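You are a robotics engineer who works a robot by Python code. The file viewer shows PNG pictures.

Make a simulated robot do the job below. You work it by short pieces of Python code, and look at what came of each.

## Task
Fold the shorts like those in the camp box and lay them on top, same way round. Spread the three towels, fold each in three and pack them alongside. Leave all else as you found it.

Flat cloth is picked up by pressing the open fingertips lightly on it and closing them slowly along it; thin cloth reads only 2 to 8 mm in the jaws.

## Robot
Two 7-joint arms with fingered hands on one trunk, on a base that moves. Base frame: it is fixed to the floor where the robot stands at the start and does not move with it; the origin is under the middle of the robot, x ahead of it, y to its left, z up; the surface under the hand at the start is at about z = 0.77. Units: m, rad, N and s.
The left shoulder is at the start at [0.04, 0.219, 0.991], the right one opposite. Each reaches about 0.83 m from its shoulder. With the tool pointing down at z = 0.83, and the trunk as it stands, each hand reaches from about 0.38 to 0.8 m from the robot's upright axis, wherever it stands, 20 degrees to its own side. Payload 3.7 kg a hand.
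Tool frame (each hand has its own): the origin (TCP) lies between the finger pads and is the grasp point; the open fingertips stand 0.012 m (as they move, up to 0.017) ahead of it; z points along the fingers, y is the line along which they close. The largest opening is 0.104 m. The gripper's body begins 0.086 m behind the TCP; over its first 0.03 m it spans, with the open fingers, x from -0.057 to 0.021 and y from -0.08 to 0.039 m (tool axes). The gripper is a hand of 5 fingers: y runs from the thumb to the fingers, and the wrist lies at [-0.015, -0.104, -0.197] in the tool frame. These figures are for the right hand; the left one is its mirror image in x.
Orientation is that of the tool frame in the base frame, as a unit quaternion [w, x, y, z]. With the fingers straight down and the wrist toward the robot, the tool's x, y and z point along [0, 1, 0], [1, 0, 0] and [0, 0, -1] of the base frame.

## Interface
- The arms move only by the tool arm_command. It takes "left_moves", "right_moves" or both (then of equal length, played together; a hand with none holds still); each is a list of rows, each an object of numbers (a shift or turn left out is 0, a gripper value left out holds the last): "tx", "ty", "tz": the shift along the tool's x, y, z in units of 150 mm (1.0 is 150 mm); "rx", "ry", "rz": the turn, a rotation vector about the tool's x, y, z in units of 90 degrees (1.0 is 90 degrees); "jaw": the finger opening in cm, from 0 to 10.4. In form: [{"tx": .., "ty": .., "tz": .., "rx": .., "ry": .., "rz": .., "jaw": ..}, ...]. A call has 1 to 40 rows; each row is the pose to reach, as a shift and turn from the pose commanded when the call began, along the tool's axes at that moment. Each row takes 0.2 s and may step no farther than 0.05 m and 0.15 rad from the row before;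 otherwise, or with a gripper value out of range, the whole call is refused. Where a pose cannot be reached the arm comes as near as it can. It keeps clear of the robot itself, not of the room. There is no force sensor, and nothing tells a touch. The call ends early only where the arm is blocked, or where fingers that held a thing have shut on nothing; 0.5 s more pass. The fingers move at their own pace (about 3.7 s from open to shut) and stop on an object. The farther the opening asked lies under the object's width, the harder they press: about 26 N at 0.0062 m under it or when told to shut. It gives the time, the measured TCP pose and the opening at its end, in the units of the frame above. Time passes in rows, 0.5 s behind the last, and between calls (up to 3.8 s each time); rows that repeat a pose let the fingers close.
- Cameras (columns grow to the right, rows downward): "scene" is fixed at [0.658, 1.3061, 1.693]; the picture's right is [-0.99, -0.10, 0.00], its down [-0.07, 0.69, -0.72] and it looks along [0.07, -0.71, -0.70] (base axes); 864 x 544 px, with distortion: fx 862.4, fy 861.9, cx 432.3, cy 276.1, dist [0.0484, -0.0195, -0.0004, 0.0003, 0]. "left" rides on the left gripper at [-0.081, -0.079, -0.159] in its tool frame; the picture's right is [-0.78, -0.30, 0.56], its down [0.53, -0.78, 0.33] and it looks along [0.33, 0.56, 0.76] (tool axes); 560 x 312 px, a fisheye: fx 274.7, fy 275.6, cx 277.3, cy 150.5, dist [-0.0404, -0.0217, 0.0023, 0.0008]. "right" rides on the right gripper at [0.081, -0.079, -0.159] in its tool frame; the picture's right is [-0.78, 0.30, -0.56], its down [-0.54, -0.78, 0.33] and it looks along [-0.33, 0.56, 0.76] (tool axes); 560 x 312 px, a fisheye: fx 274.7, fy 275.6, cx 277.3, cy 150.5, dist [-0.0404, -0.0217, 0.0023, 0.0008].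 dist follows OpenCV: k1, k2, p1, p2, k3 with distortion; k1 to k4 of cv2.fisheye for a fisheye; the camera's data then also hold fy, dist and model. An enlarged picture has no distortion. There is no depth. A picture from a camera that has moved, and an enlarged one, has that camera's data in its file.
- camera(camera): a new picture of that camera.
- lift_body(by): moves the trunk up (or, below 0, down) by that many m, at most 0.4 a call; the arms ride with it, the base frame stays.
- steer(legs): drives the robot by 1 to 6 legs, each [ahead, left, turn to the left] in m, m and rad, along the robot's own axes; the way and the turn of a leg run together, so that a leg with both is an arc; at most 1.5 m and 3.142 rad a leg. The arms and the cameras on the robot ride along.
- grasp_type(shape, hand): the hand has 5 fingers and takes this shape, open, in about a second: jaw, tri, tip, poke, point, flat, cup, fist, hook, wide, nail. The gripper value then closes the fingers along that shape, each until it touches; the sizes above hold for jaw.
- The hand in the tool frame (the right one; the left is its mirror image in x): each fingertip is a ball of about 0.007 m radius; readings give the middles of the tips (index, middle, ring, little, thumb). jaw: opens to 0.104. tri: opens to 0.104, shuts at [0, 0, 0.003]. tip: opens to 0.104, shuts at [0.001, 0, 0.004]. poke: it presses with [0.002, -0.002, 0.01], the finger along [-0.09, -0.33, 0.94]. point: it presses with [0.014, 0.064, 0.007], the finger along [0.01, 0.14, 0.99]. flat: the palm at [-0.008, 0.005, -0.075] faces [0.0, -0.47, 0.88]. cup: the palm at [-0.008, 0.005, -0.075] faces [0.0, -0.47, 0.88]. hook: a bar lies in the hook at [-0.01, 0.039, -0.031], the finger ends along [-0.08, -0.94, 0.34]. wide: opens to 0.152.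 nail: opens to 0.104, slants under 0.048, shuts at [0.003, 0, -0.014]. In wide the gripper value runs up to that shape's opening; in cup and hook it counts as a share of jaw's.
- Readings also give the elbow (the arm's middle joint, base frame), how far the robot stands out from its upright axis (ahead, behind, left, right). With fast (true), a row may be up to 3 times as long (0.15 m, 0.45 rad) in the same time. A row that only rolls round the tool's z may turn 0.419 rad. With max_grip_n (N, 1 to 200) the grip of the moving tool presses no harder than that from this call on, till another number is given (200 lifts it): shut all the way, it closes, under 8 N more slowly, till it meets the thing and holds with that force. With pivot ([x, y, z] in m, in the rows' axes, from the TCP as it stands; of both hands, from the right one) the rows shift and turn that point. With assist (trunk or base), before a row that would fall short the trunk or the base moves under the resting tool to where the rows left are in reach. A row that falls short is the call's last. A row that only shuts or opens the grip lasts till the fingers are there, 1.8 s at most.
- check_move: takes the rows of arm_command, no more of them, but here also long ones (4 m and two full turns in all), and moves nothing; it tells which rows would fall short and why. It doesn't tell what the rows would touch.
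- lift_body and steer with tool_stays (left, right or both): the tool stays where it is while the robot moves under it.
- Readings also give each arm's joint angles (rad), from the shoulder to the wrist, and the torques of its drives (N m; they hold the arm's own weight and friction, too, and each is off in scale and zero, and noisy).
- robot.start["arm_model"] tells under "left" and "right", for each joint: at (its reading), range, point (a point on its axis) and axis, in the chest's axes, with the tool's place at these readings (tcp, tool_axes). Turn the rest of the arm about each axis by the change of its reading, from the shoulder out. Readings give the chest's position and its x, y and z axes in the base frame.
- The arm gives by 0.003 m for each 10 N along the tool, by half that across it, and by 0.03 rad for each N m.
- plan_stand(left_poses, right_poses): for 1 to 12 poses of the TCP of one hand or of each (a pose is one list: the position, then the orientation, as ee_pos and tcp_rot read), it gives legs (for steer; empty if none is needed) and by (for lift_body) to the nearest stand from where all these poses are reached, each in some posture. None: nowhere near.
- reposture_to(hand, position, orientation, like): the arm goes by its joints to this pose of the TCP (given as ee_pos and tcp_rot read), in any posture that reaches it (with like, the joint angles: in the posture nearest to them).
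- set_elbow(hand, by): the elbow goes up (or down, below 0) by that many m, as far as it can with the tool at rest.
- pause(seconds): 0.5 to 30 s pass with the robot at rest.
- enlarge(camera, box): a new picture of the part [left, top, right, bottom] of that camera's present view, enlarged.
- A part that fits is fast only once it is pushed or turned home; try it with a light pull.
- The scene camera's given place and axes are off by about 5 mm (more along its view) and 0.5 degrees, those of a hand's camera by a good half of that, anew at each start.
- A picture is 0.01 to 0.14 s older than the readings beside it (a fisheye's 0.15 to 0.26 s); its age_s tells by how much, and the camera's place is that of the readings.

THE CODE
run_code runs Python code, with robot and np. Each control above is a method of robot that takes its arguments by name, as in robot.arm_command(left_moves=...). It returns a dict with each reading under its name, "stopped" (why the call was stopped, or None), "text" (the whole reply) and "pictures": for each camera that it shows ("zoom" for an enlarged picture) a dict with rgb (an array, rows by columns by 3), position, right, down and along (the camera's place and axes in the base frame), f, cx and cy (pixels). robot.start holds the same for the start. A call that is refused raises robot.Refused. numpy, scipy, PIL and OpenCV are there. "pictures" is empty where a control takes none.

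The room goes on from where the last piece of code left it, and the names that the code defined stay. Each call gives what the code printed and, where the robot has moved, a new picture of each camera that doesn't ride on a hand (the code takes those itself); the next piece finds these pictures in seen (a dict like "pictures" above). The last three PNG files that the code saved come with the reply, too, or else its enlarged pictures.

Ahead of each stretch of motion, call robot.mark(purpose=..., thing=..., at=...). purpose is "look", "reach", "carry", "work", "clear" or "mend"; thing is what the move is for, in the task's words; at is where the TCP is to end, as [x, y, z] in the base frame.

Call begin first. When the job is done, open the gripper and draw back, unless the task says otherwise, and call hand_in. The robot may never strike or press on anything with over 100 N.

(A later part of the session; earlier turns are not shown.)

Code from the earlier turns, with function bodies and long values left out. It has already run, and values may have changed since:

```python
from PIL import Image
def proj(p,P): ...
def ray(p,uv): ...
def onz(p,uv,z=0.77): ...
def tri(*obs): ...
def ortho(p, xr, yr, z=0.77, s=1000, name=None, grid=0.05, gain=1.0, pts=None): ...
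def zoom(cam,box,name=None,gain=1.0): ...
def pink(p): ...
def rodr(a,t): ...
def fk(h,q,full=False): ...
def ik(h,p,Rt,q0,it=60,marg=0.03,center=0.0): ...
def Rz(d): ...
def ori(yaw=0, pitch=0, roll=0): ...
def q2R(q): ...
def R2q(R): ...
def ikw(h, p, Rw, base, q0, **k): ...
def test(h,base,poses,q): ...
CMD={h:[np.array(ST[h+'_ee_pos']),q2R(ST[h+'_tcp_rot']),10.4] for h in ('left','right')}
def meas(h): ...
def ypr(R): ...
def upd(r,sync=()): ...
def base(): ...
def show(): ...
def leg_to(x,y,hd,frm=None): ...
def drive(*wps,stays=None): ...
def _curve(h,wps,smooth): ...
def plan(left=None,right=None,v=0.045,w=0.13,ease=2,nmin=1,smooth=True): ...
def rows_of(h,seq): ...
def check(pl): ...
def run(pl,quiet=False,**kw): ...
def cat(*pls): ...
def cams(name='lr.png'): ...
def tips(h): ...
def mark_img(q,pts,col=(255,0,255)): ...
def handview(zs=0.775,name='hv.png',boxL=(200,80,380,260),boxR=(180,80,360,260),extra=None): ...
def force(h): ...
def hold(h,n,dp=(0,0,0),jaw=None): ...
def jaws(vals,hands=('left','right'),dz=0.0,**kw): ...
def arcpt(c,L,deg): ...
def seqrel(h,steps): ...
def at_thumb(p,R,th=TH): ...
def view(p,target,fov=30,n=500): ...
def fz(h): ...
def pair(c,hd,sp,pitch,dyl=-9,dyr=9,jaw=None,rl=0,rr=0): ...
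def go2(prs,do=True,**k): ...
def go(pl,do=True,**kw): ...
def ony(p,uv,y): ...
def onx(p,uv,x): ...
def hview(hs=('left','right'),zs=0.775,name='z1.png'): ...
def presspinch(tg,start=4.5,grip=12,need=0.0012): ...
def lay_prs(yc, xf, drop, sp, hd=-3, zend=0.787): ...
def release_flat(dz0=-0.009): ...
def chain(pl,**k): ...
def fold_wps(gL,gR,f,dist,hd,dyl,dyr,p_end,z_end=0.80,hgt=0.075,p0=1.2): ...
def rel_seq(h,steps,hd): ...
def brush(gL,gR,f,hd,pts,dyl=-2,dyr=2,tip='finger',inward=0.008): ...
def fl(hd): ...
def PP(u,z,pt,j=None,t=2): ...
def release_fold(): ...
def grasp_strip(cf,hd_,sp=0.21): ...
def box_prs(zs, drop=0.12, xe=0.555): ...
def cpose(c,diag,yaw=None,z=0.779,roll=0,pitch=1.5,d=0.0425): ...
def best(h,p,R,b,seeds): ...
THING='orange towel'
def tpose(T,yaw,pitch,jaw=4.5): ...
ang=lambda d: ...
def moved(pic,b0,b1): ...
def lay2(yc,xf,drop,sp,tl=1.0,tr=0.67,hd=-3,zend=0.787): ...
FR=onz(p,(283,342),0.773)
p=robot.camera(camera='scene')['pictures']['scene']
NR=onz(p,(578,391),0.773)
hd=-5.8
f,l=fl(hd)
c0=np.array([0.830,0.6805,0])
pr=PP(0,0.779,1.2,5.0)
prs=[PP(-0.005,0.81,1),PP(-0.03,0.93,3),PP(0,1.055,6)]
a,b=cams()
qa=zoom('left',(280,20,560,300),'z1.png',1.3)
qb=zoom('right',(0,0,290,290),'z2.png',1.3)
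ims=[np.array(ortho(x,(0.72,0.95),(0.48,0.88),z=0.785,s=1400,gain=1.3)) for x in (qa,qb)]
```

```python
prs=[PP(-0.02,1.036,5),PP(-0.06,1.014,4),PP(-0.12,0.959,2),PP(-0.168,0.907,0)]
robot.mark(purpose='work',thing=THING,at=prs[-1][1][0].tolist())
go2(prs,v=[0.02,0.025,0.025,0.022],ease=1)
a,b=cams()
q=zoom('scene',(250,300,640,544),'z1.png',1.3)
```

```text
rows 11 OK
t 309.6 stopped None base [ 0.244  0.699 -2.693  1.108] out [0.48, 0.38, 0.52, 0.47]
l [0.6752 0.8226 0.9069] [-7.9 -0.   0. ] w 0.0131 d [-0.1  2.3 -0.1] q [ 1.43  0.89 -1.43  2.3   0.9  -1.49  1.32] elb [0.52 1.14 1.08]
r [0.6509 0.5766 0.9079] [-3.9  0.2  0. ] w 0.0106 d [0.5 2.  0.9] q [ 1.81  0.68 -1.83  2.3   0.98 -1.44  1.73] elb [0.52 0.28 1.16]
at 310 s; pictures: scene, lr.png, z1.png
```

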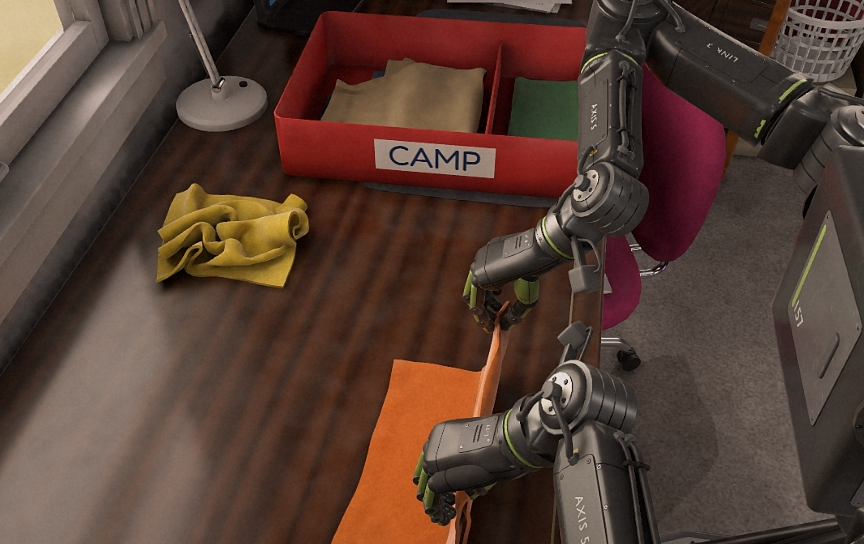

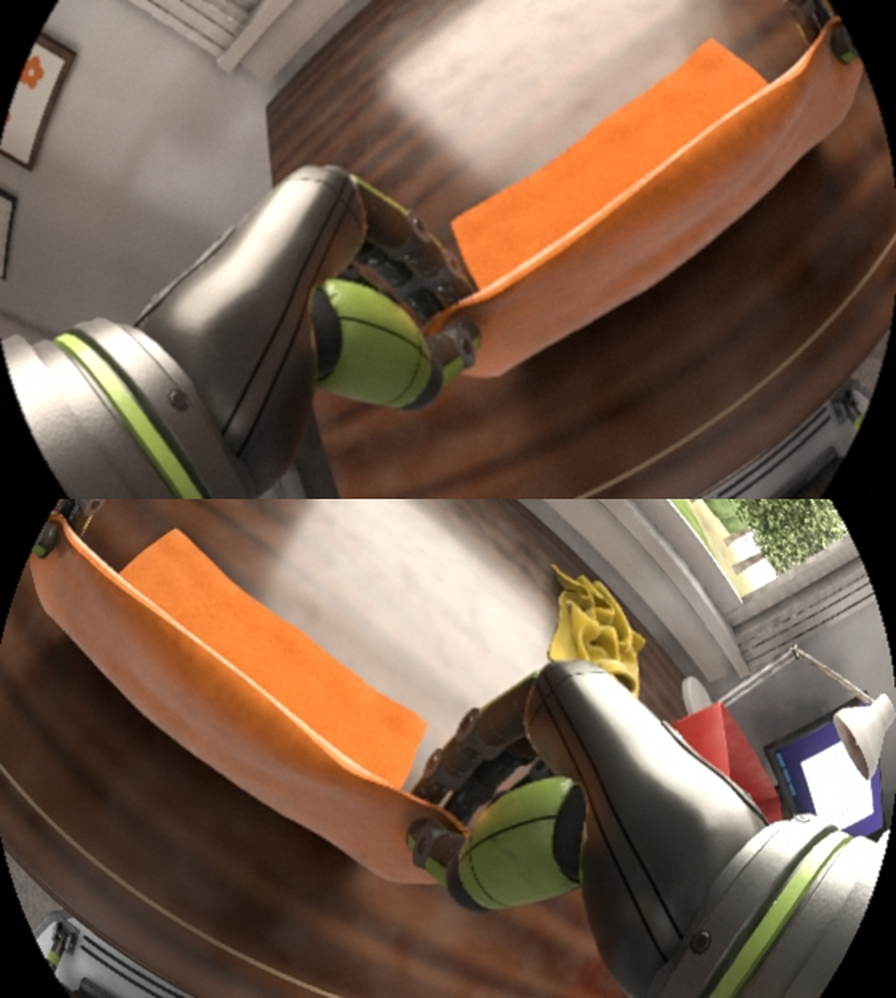

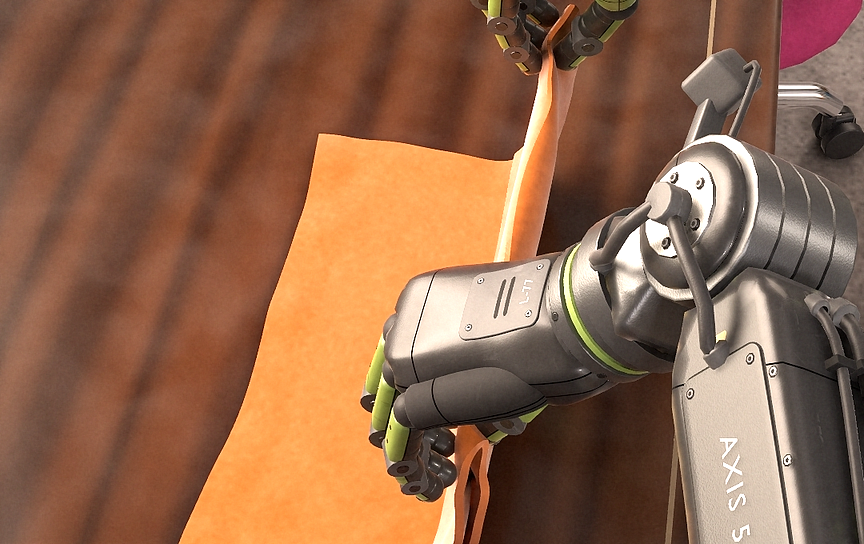

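```python
p=seen['scene']
pts=[onz(p,(393,359),0.773),onz(q,(318,134),0.773),onz(q,(250,370),0.773),onz(a,(451/1.6,221/1.6),0.773),onz(a,(712/1.6,39/1.6),0.773),onz(b,(177/1.6,30/1.6),0.773),onz(b,(427/1.6,224/1.6),0.773),onz(b,(290/1.6,130/1.6),0.773)]
for x in pts: print(np.round(x,3),'u %.3f v %.3f'%((x-c0)@f,(x-c0)@l))
ims=[np.array(ortho(x,(0.6,0.86),(0.5,0.9),z=0.773,s=1400,gain=1.0)) for x in (a,b)]
Image.fromarray(np.hstack(ims)).save('o.png')
```

```text
[0.792 0.538 0.773] u -0.024 v -0.145
[0.791 0.539 0.773] u -0.025 v -0.145
[0.806 0.714 0.773] u -0.028 v 0.031
[0.828 0.837 0.773] u -0.018 v 0.155
[0.789 0.545 0.773] u -0.027 v -0.139
[0.829 0.833 0.773] u -0.017 v 0.152
[0.79  0.541 0.773] u -0.026 v -0.143
[0.798 0.683 0.773] u -0.032 v -0.001
at 310 s; pictures: o.png
```

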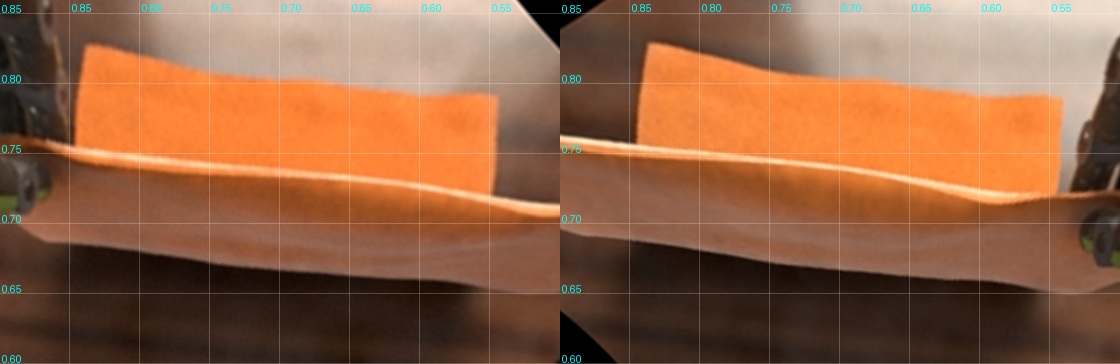

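```python
c0=c0+0.002*l
prs=[PP(-0.156,0.897,-1),PP(-0.105,0.858,-5),PP(-0.042,0.802,-12)]
robot.mark(purpose='work',thing=THING,at=prs[-1][1][0].tolist())
go2(prs,v=[0.015,0.022,0.02],ease=1)
a,b=cams()
q=zoom('scene',(250,300,640,544),'z1.png',1.3)
ims=[np.array(ortho(x,(0.6,0.86),(0.5,0.9),z=0.785,s=1400,gain=1.0)) for x in (a,b)]
Image.fromarray(np.hstack(ims)).save('o.png')
```

```text
rows 9 OK
t 312.6 stopped None base [ 0.246  0.698 -2.693  1.108] out [0.61, 0.38, 0.45, 0.43]
l [0.801  0.8112 0.802 ] [ -7.7 -11.8  -0.1] w 0.013 d [ 0.1  1.6 -0. ] q [ 1.32  0.61 -1.49  1.56  1.01 -1.22  0.93] elb [0.56 1.07 1.04]
r [0.7763 0.5658 0.8031] [ -3.6 -12.1   0.2] w 0.0095 d [0.4 1.9 1.1] q [ 1.59  0.51 -1.89  1.6   1.14 -1.09  1.26] elb [0.55 0.32 1.11]
at 313 s; pictures: scene, lr.png, z1.png, o.png
```

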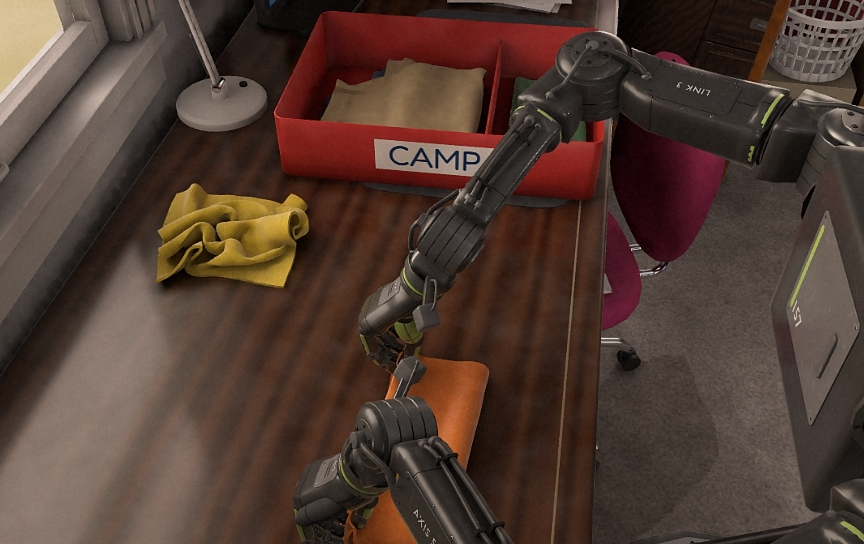

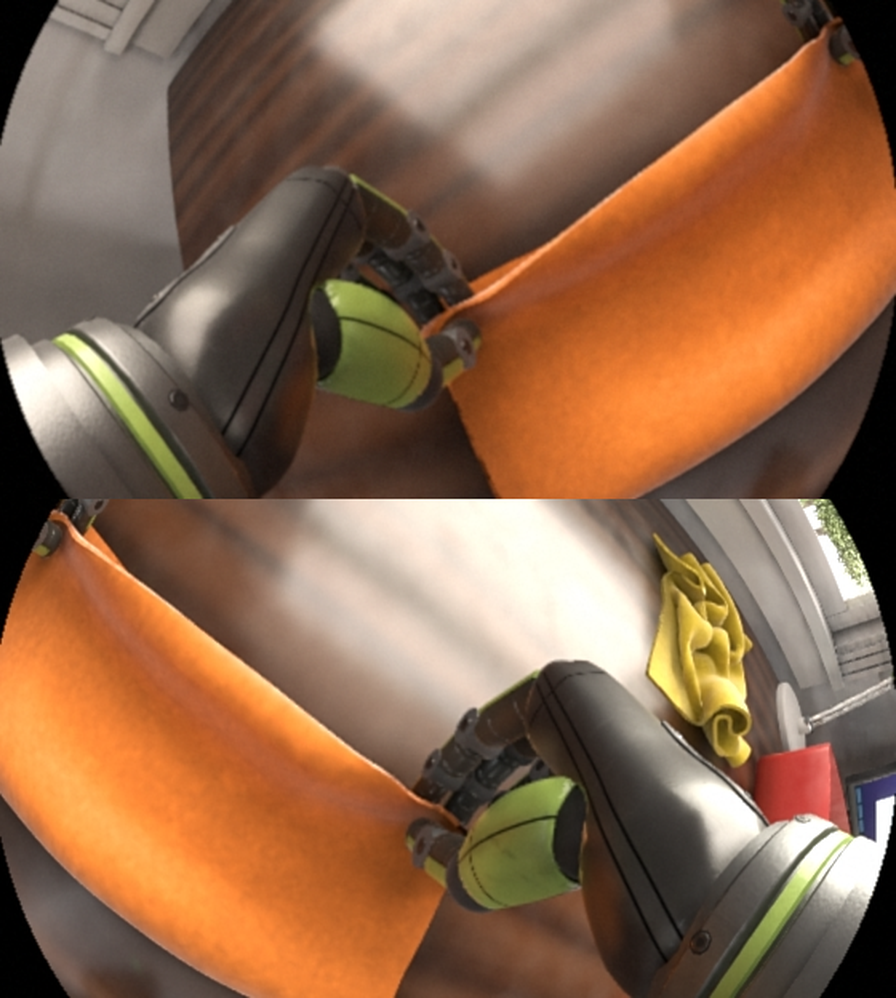

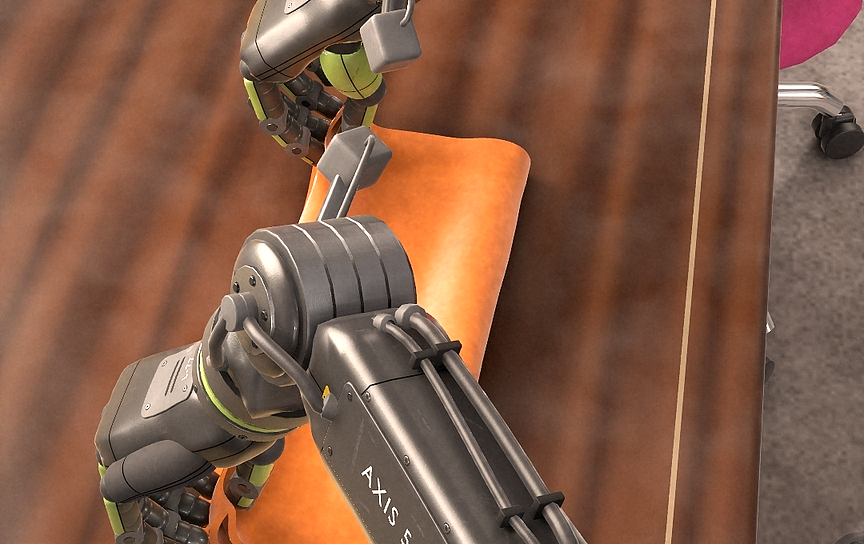

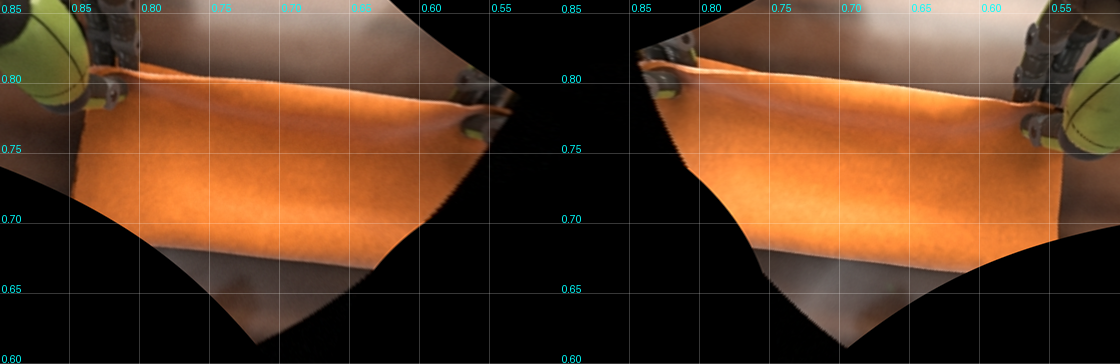

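```python
sp=0.235
pr=PP(-0.135,0.885,8,5.5,t=4)
robot.mark(purpose='clear',thing=THING,at=pr[1][0].tolist())
go(chain(release_fold(),left=[pr[0]],right=[pr[1]],ease=1))
a,b=cams()
q=zoom('scene',(250,300,640,544),'z1.png',1.3)
ims=[np.array(ortho(x,(0.6,0.86),(0.5,0.9),z=0.782,s=1400,gain=1.0)) for x in (a,b)]
Image.fromarray(np.hstack(ims)).save('o.png')
```

```text
rows 9 OK
t 315.7 stopped None base [ 0.245  0.699 -2.693  1.109] out [0.52, 0.38, 0.52, 0.46]
l [0.7082 0.8158 0.8855] [-9.8  8.1 -0. ] w 0.0533 d [0.4 2.8 0.5] q [ 1.33  0.89 -1.46  2.26  0.65 -1.36  1.31] elb [0.51 1.14 1.06]
r [0.6844 0.5809 0.8859] [-1.7  8.1 -0. ] w 0.0533 d [0.4 1.7 0.9] q [ 1.73  0.65 -1.91  2.26  0.71 -1.39  1.76] elb [0.53 0.29 1.14]
at 316 s; pictures: scene, lr.png, z1.png, o.png
```

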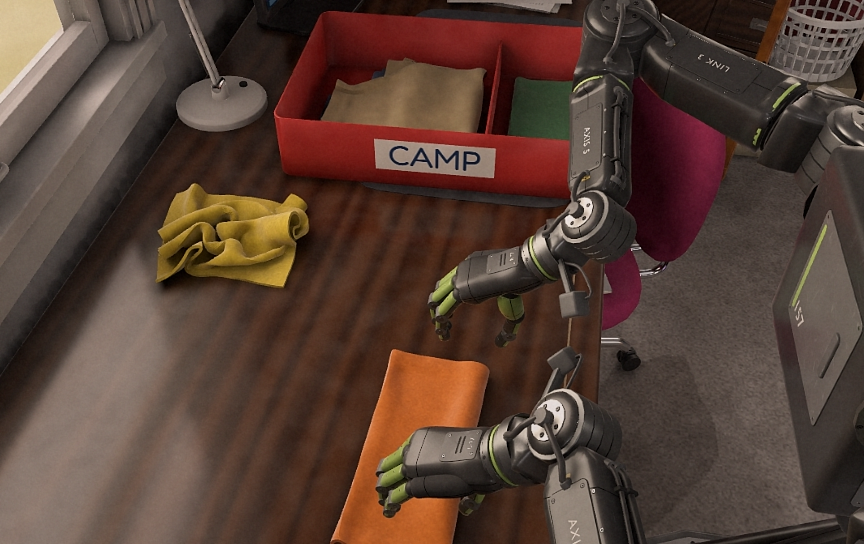

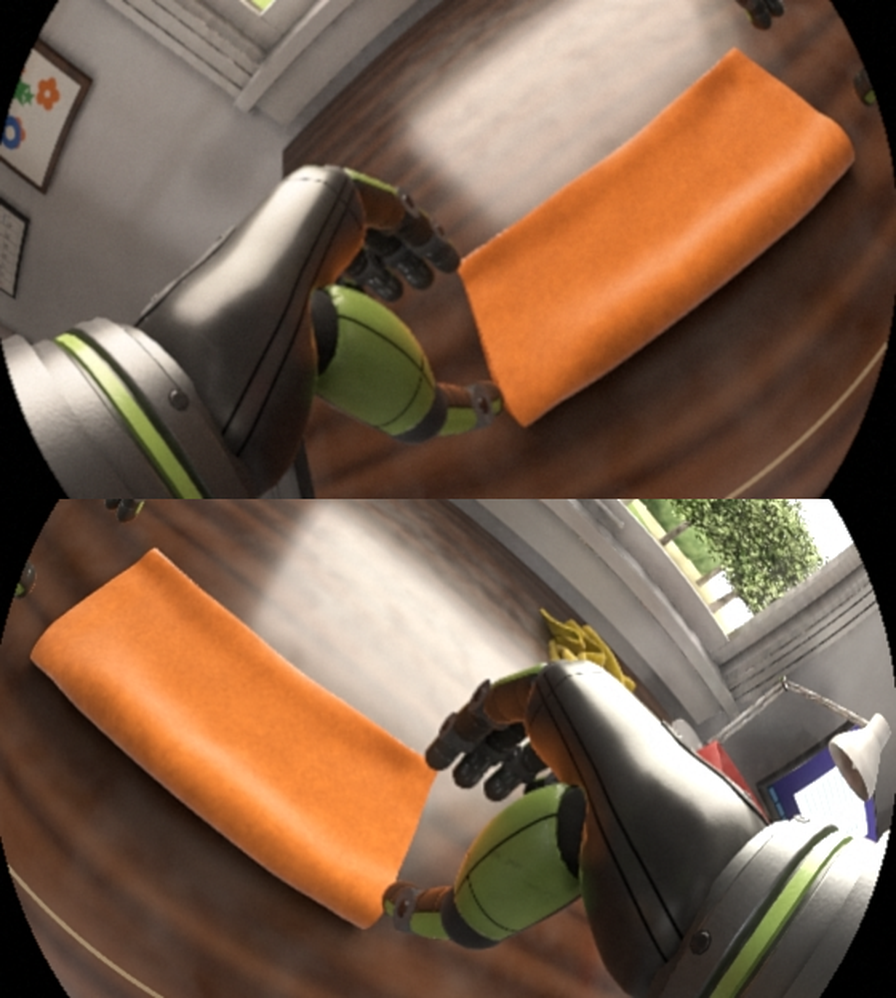

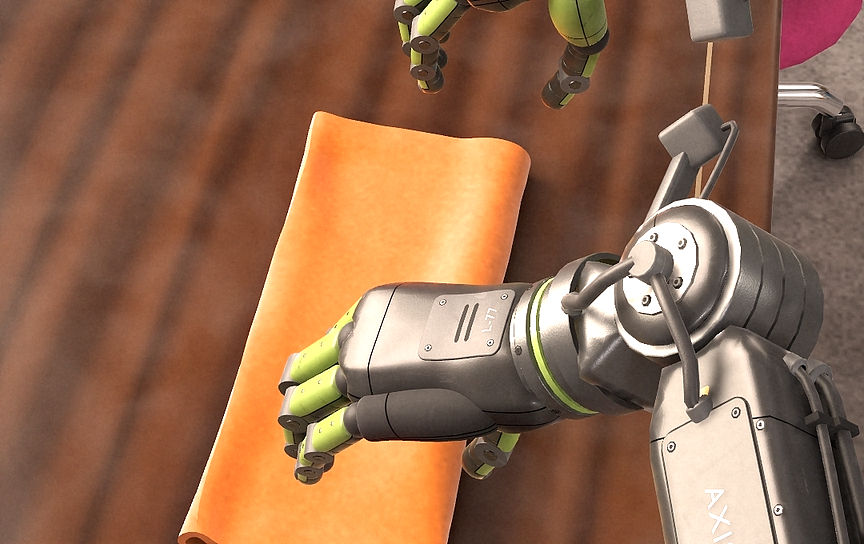

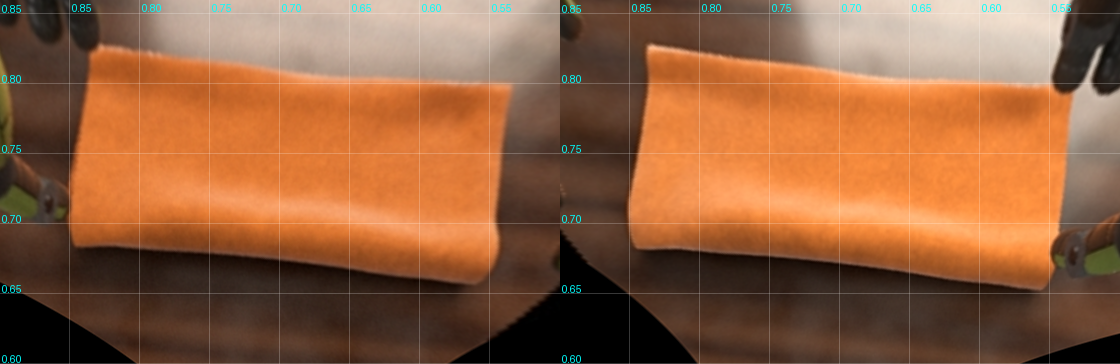

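```python
q1=zoom('scene',(370,335,510,425),'z1.png',1.3)
q2=zoom('left',(470,50,550,130),'z2.png',1.1)
q3=zoom('right',(5,50,85,130),'z3.png',1.1)
print(tri((a,(526/1.6,426/1.6)),(b,(32/1.6,157/1.6))),tri((a,(853/1.6,158/1.6)),(b,(366/1.6,428/1.6))))
```

```text
(array([0.6852, 0.8461, 0.7786]), [0.0005, 0.0005]) (array([0.6614, 0.5454, 0.7622]), [0.0012, 0.0012])
at 316 s; pictures: z1.png, z2.png, z3.png
```

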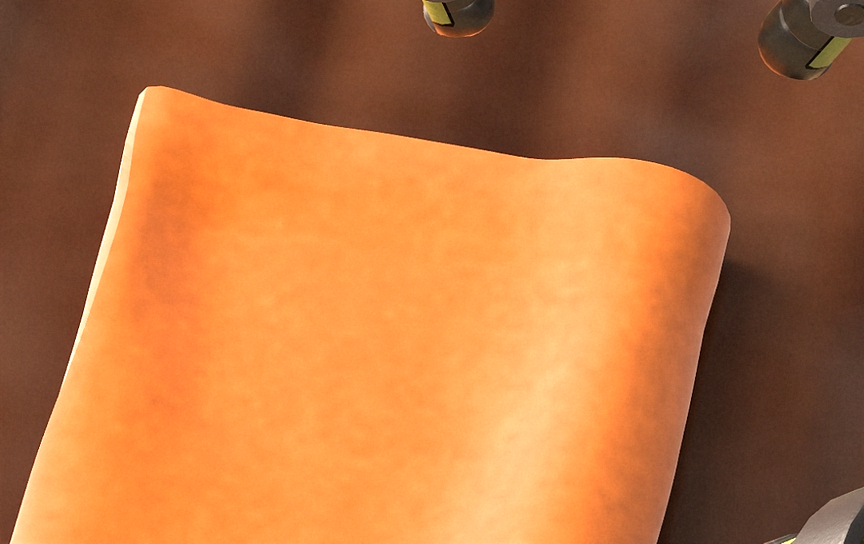

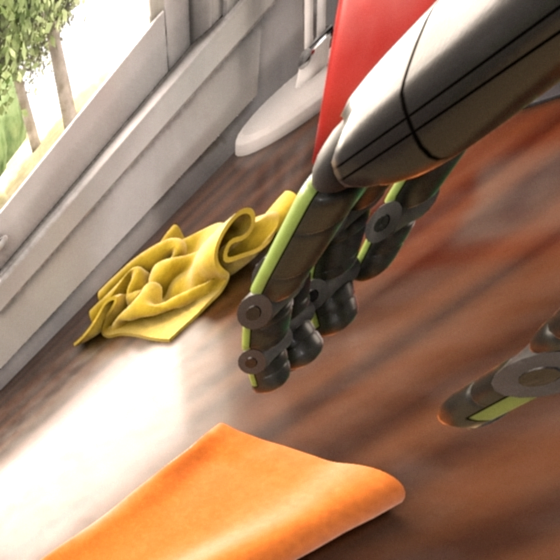

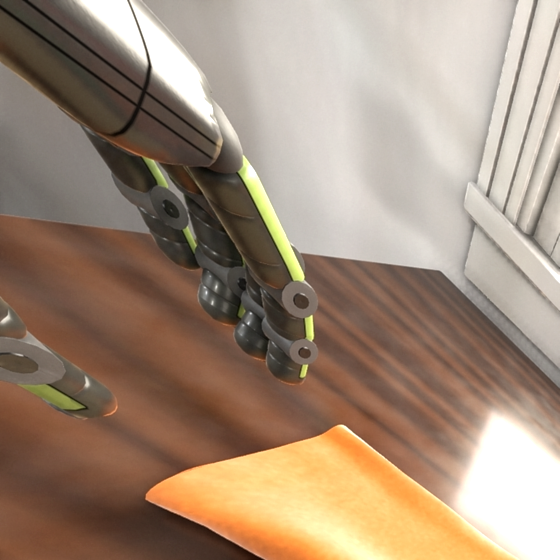

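```python
hd=-5.9
cs=grasp_strip((0.670,0.697),hd)
qs=hview(('left','right'),0.78)
```

```text
rows 4 OK
t 317.5 stopped None base [ 0.245  0.699 -2.693  1.107] out [0.52, 0.38, 0.5, 0.45]
l [0.7054 0.8011 0.8121] [-10.7   9.9  -0.1] w 0.0538 d [0.7 2.1 0.1] q [ 1.18  0.84 -1.57  2.2   0.37 -1.28  1.4 ] elb [0.51 1.13 1.02]
r [0.6834 0.5919 0.813 ] [-0.6  9.9 -0.1] w 0.0542 d [0.3 1.8 1. ] q [ 1.56  0.58 -2.01  2.2   0.45 -1.37  1.87] elb [0.54 0.3  1.1 ]
give {'left': np.float64(6.8), 'right': np.float64(5.6)} {'left': np.float64(0.7878), 'right': np.float64(0.7866)}
t 322.1 stopped None base [ 0.244  0.698 -2.693  1.107] out [0.51, 0.38, 0.5, 0.45]
l [0.7074 0.8008 0.785 ] [-10.8  10.8  -0. ] w 0.0211 d [2.7 1.8 4.5] q [ 1.13  0.82 -1.62  2.16  0.28 -1.23  1.44] elb [0.51 1.12 1.01]
r [0.6847 0.5918 0.7847] [-0.5 10.4  0. ] w 0.0196 d [1.6 1.7 4.2] q [ 1.49  0.57 -2.04  2.15  0.36 -1.36  1.89] elb [0.54 0.31 1.08]
left [[-0.0061, 0.0165, 0.0029], [0.0105, 0.0177, 0.0026], [0.0284, 0.0141, 0.0002], [0.0432, 0.0154, -0.0122], [-0.0012, -0.0081, 0.0006]]
right [[0.0059, 0.0162, 0.0035], [-0.011, 0.0177, 0.0033], [-0.028, 0.0141, -0.0003], [-0.0422, 0.0148, -0.0124], [0.0008, -0.0067, -0.0004]]
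at 322 s; pictures: scene, z1.png
```

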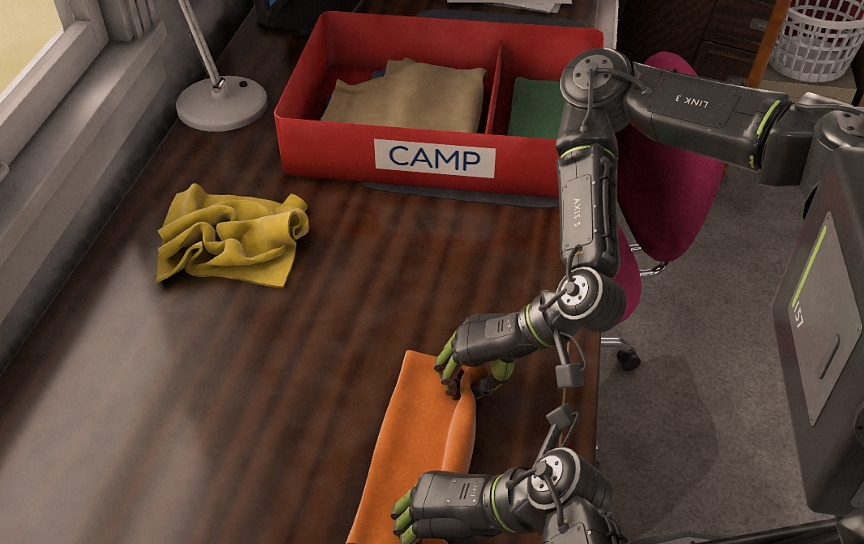

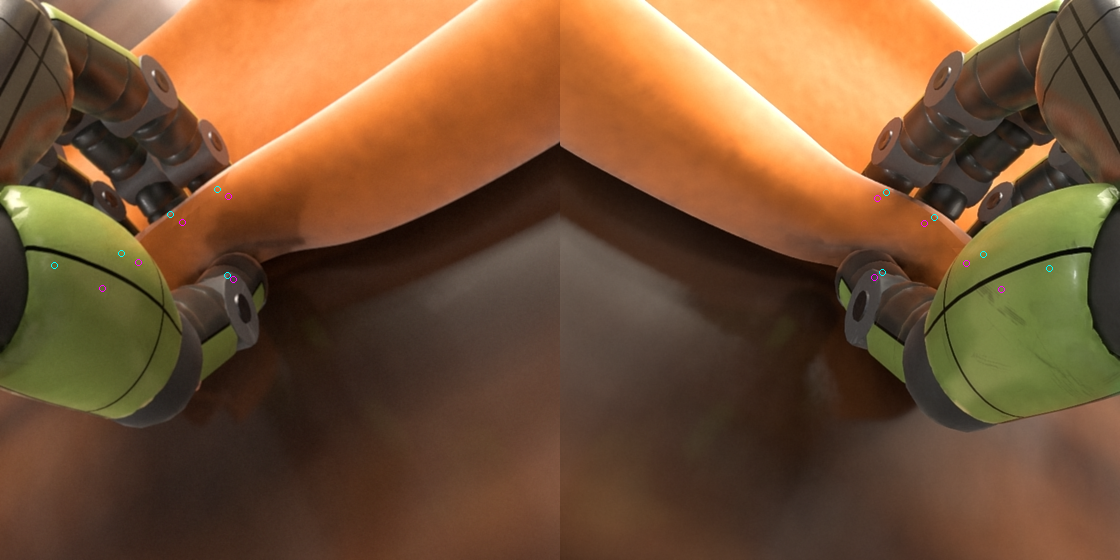

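```python
robot.mark(purpose='carry',thing=THING,at=[0.56,-0.123,0.825])
prs=[pair(cs+[0.003,0,0.81],hd,0.21,10,-5,5),pair(cs+[0.04,-0.02,0.93],-1,0.21,10,-6,6),pair((0.80,0.55,1.04),12,0.21,10,-8,4)]
go2(prs,v=[0.018,0.035,0.04],ease=1)
a,b=cams()
q=zoom('scene',(250,150,520,400),'z1.png',1.3)
```

```text
rows 11 OK
t 325.6 stopped None base [ 0.245  0.697 -2.693  1.109] out [0.64, 0.38, 0.32, 0.53]
l [0.7784 0.6545 1.04  ] [ 4.1 10.3  0. ] w 0.0164 d [0.2 1.8 0. ] q [ 1.67  0.2  -1.34  1.66  0.85 -1.76  1.42] elb [0.61 0.94 1.14]
r [0.8217 0.4483 1.0403] [16.1 10.   0.1] w 0.0121 d [-0.1  1.   0.3] q [ 1.99  0.92 -1.8   1.67  1.46 -0.91  0.52] elb [0.45 0.23 1.19]
at 327 s; pictures: scene, lr.png, z1.png
```

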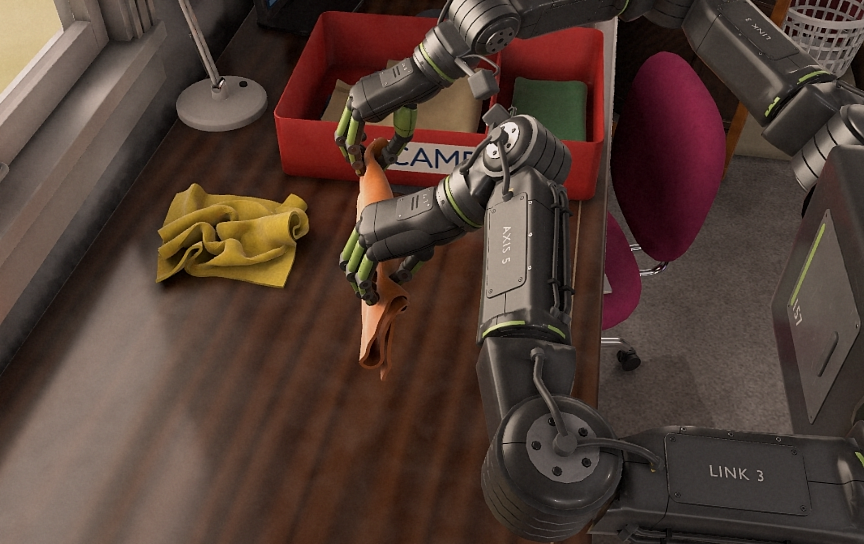

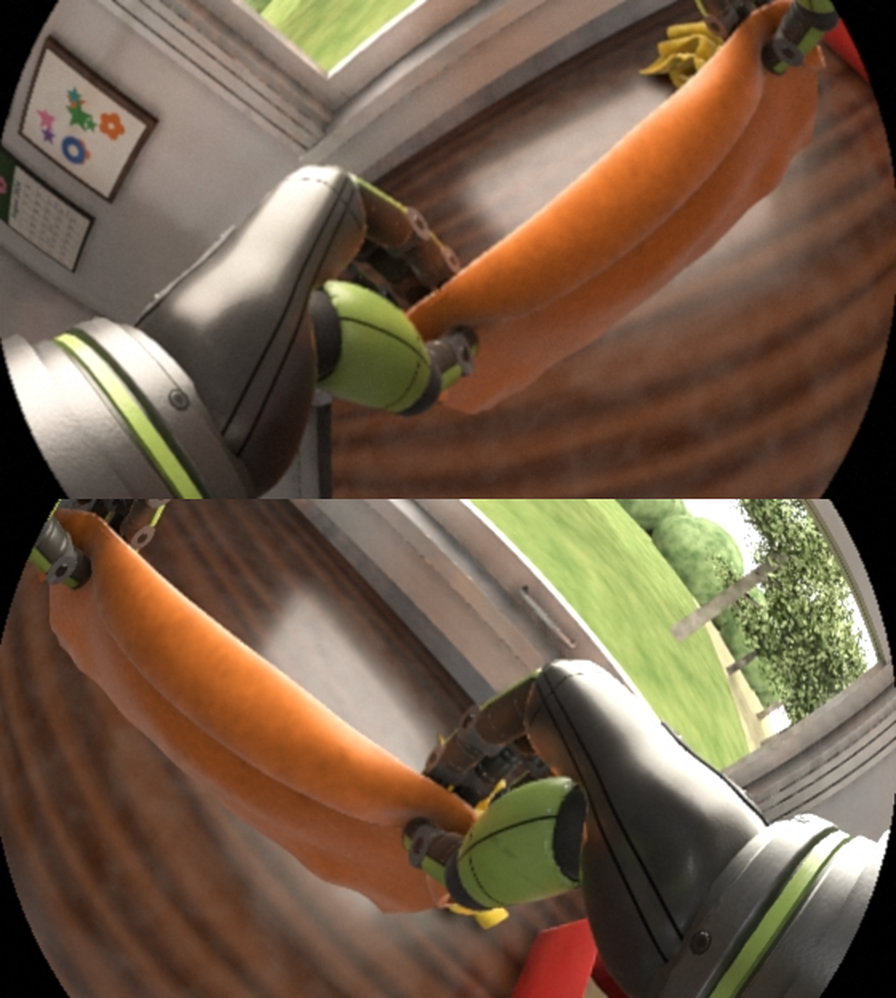

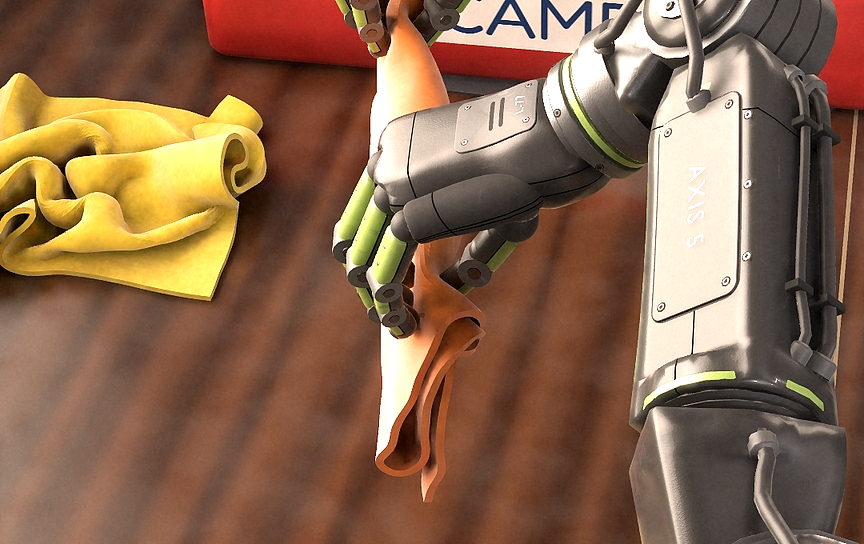

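```python
p=seen['scene']; print(ony(p,(382,380),0.70),ony(p,(370,367),0.70))
r=drive((0.14,0.335,-20)); show()
a,b=cams()
```

```text
[0.7774 0.7    0.9284] [0.79   0.7    0.9497]
t 330.0 stopped None base [  0.137   0.332 -20.741   1.109] out [0.64, 0.38, 0.32, 0.53]
l [0.6316 0.1294 1.04  ] [-13.8  10.3   0.1] w 0.0158 d [0. 0. 0.] q [ 1.67  0.2  -1.34  1.66  0.85 -1.76  1.42] elb [0.56 0.46 1.14]
r [ 0.6102 -0.0804  1.04  ] [-1.7 10.   0.1] w 0.0121 d [0. 0. 0.] q [ 1.98  0.92 -1.8   1.66  1.46 -0.91  0.52] elb [ 0.19 -0.18  1.19]
at 331 s; pictures: scene, lr.png
```

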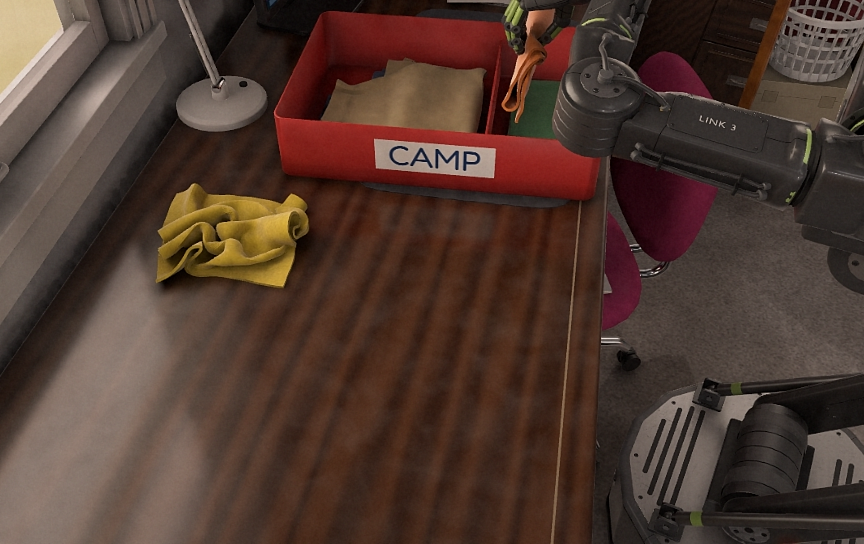

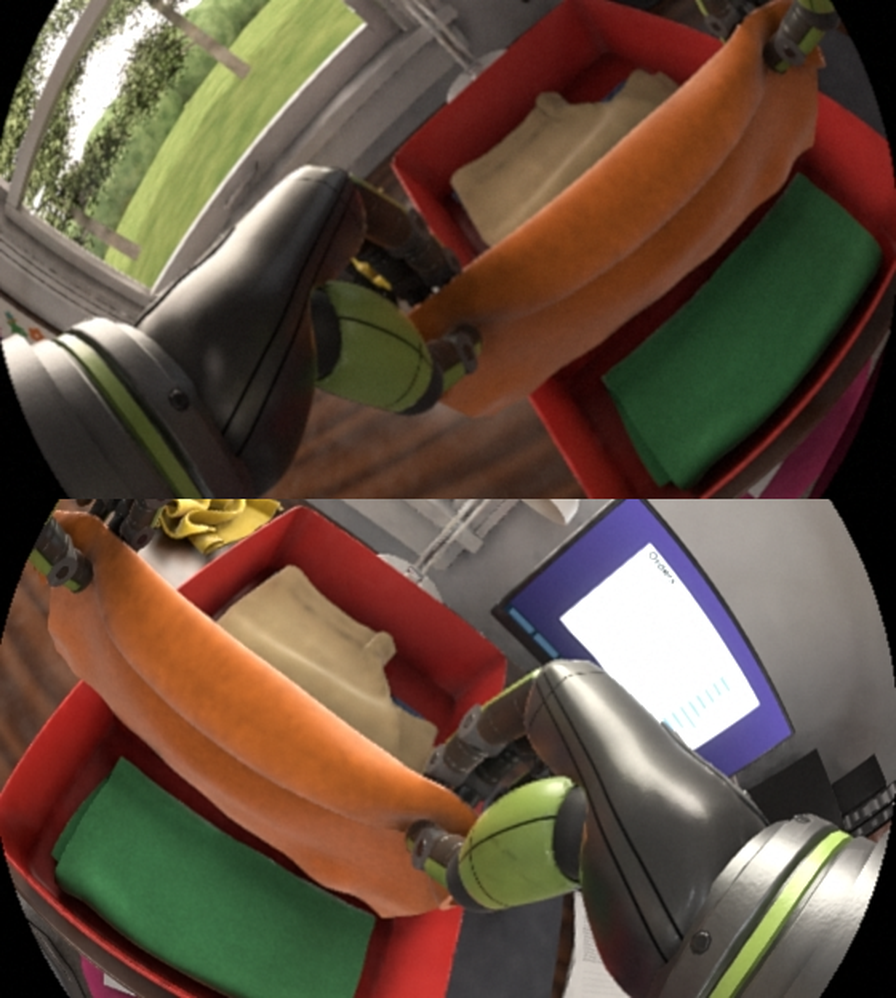

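```python
for pic,uvs in ((a,[(606,375),(800,175),(682,486),(880,252)]),(b,[(122,258),(372,420),(58,385)])):
    print([np.round(onz(pic,(u/1.6,v/1.6),0.787)[:2],3).tolist() for u,v in uvs])
prs=box_prs(0.79,drop=0.116,xe=0.557)
print([np.round((x[0][0]+x[1][0])/2,3).tolist() for x in prs])
go2(prs,do=False,v=[0.035,0.03,0.015,0.02,0.02,0.018],ease=1)
```

```text
[[0.664, 0.117], [0.651, -0.175], [0.527, 0.121], [0.521, -0.168]]
[[0.658, 0.119], [0.641, -0.176], [0.515, 0.117]]
[[0.648, -0.023, 1.02], [0.652, -0.024, 0.924], [0.64, -0.023, 0.904], [0.612, -0.022, 0.88], [0.58, -0.02, 0.852], [0.557, -0.02, 0.825]]
rows 14 OK
at 331 s; pictures: scene
```

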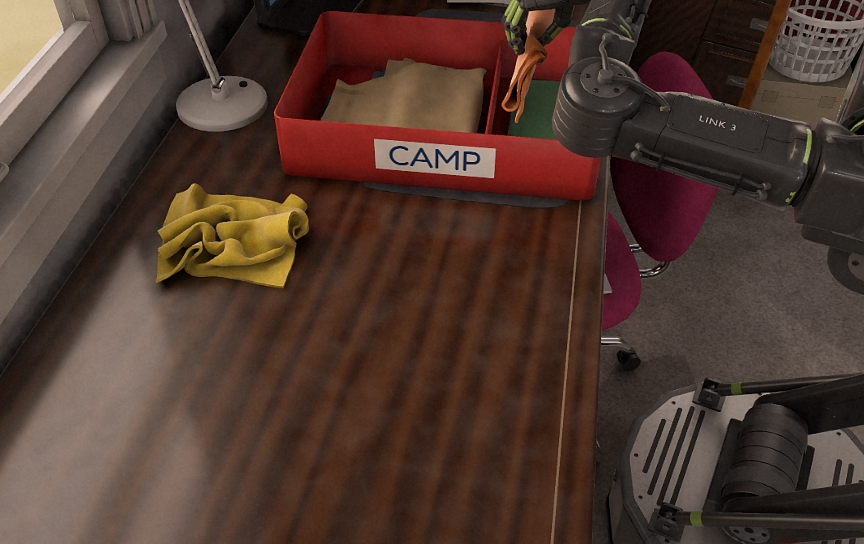

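```python
def box2(zs,drop=0.116,xe=0.556,x0=0.647):
    H=-2.4; Y=lambda x:-0.022-(x-0.58)*0.042
    Q=lambda x,z,pt:pair((x,Y(x),z),H,0.21,pt,-5,5)
    return [Q(x0-0.003,max(zs+drop+0.07,1.02),10),Q(x0,zs+drop+0.018,9),Q(x0-0.011,zs+drop-0.002,6),Q(x0-0.038,zs+drop-0.026,0),Q(xe+0.024,zs+0.062,-8),Q(xe,zs+0.035,-15)]
go2(box2(0.79),v=[0.035,0.03,0.015,0.02,0.02,0.018],ease=1)
a,b=cams()
q=zoom('scene',(420,20,660,170),'z1.png',1.4)
A=ortho(a,(0.45,0.75),(-0.25,0.2),z=0.798,s=1400,gain=1.3);B=ortho(b,(0.45,0.75),(-0.25,0.2),z=0.798,s=1400,gain=1.3)
Image.fromarray(np.vstack([np.array(A),np.array(B)])).save('o.png')
```

```text
rows 14 OK
t 334.8 stopped None base [  0.137   0.333 -20.741   1.108] out [0.62, 0.38, 0.27, 0.52]
l [0.5614 0.0848 0.8255] [ -7.2 -14.8  -0.1] w 0.0103 d [1.  0.9 0.5] q [ 1.31  0.   -1.44  1.38  0.9  -1.63  1.55] elb [0.53 0.4  1.03]
r [ 0.5522 -0.1253  0.825 ] [  2.7 -14.9  -0.1] w 0.0119 d [ 0.6  0.6 -0. ] q [ 1.67  0.87 -1.94  1.45  1.6  -0.91  0.18] elb [ 0.22 -0.18  1.12]
at 335 s; pictures: scene, lr.png, z1.png, o.png
```

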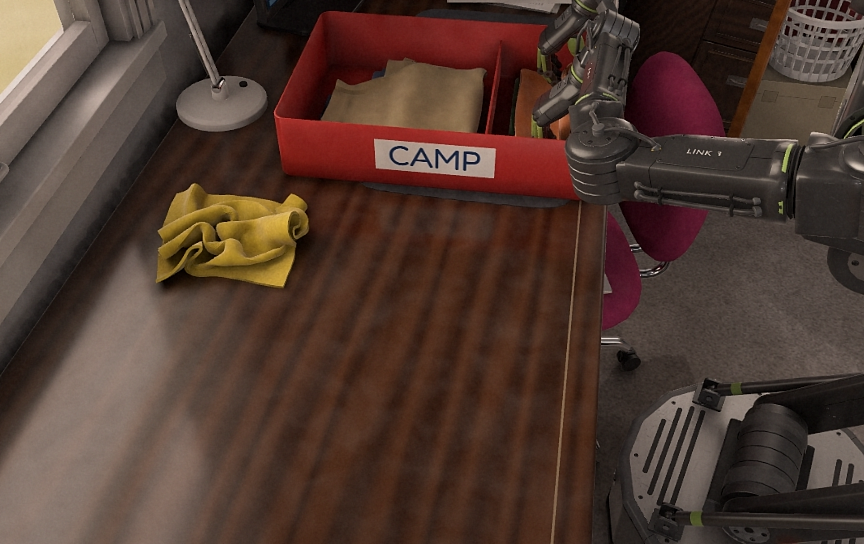

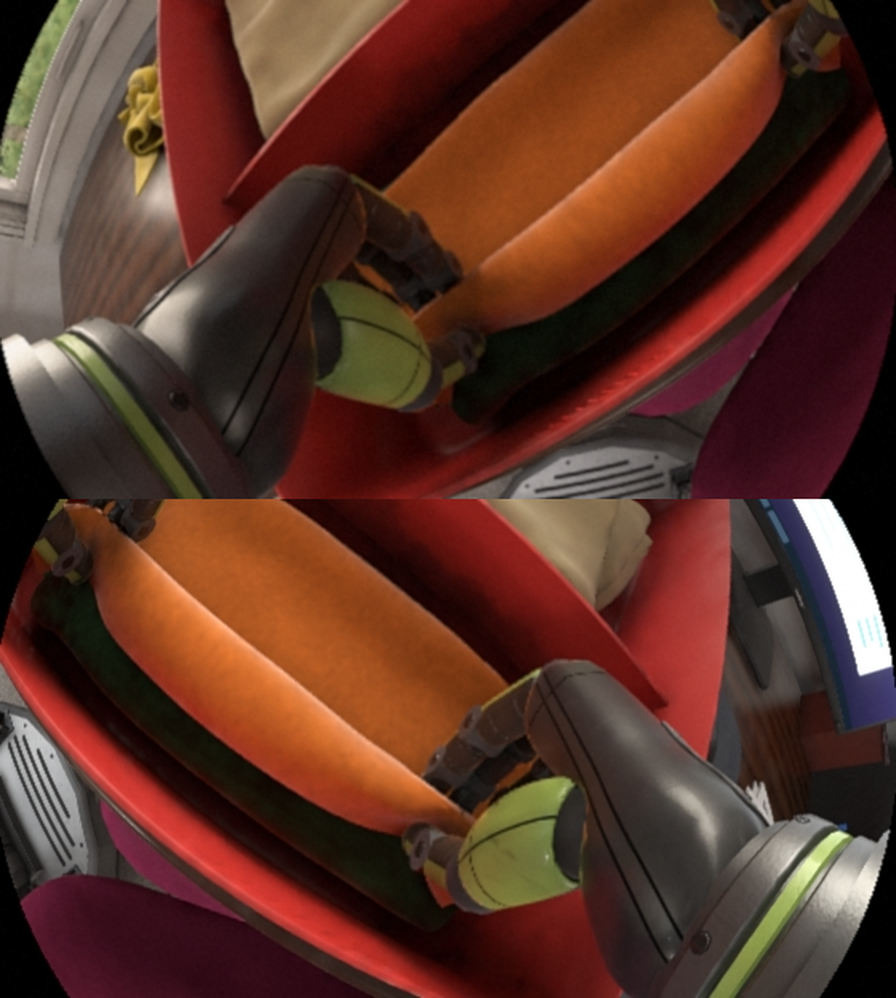

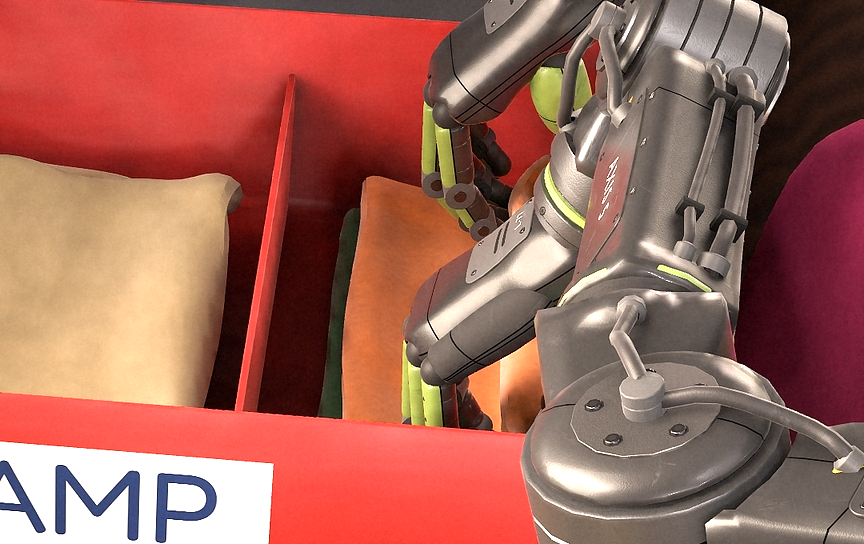

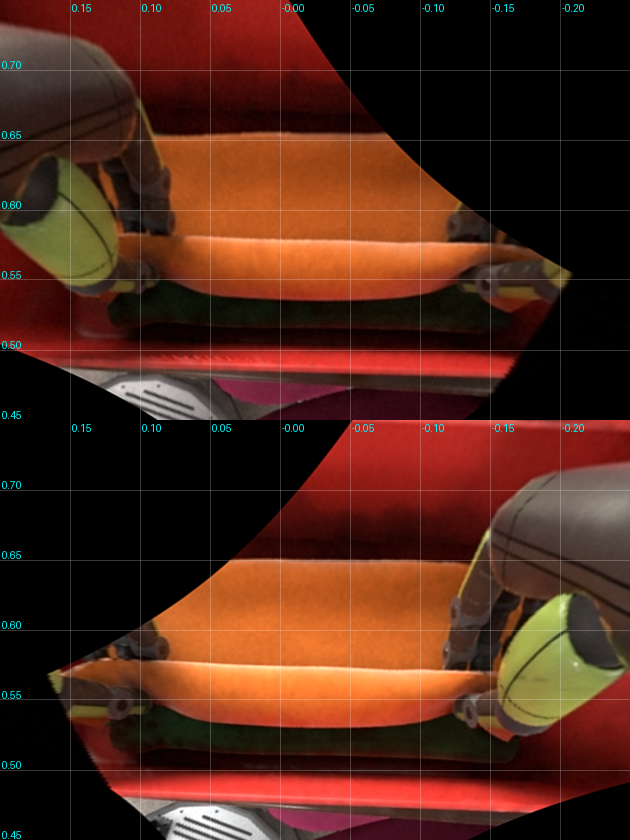

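```python
robot.mark(purpose='clear',thing=THING,at=[0.56,-0.125,0.965])
hd=-2.4
def release_box(top):
    steps=[(0.0,-0.001,-15,2.5),(-0.001,-0.002,-15,3.8),(-0.002,-0.001,-15,4.0),(-0.003,0.008,-15,4.0),(-0.004,0.024,-15,4.0),(-0.004,0.052,-13,4.0),(-0.002,0.09,-8,4.5),(0.005,top-0.02,-3,5.0),(0.012,top,0,5.0)]
    return {h:rel_seq(h,steps,hd) for h in CMD}
go(release_box(0.14))
a,b=cams()
q=zoom('scene',(420,20,660,170),'z1.png',1.4)
A=ortho(a,(0.45,0.75),(-0.25,0.2),z=0.80,s=1400,gain=1.3);B=ortho(b,(0.45,0.75),(-0.25,0.2),z=0.80,s=1400,gain=1.3)
Image.fromarray(np.vstack([np.array(A),np.array(B)])).save('o.png')
```

```text
rows 9 OK
t 337.9 stopped None base [  0.137   0.333 -20.741   1.109] out [0.63, 0.38, 0.27, 0.55]
l [0.5732 0.085  0.9656] [-7.1 -0.   0.2] w 0.0499 d [0.8 1.6 0.6] q [ 1.62  0.   -1.46  1.52  0.97 -1.78  1.65] elb [0.54 0.4  1.13]
r [ 0.564  -0.125   0.9654] [2.6 0.  0.2] w 0.0493 d [0.4 1.4 0.4] q [ 1.89  1.02 -1.84  1.62  1.6  -0.94  0.22] elb [ 0.17 -0.19  1.16]
at 338 s; pictures: scene, lr.png, z1.png, o.png
```

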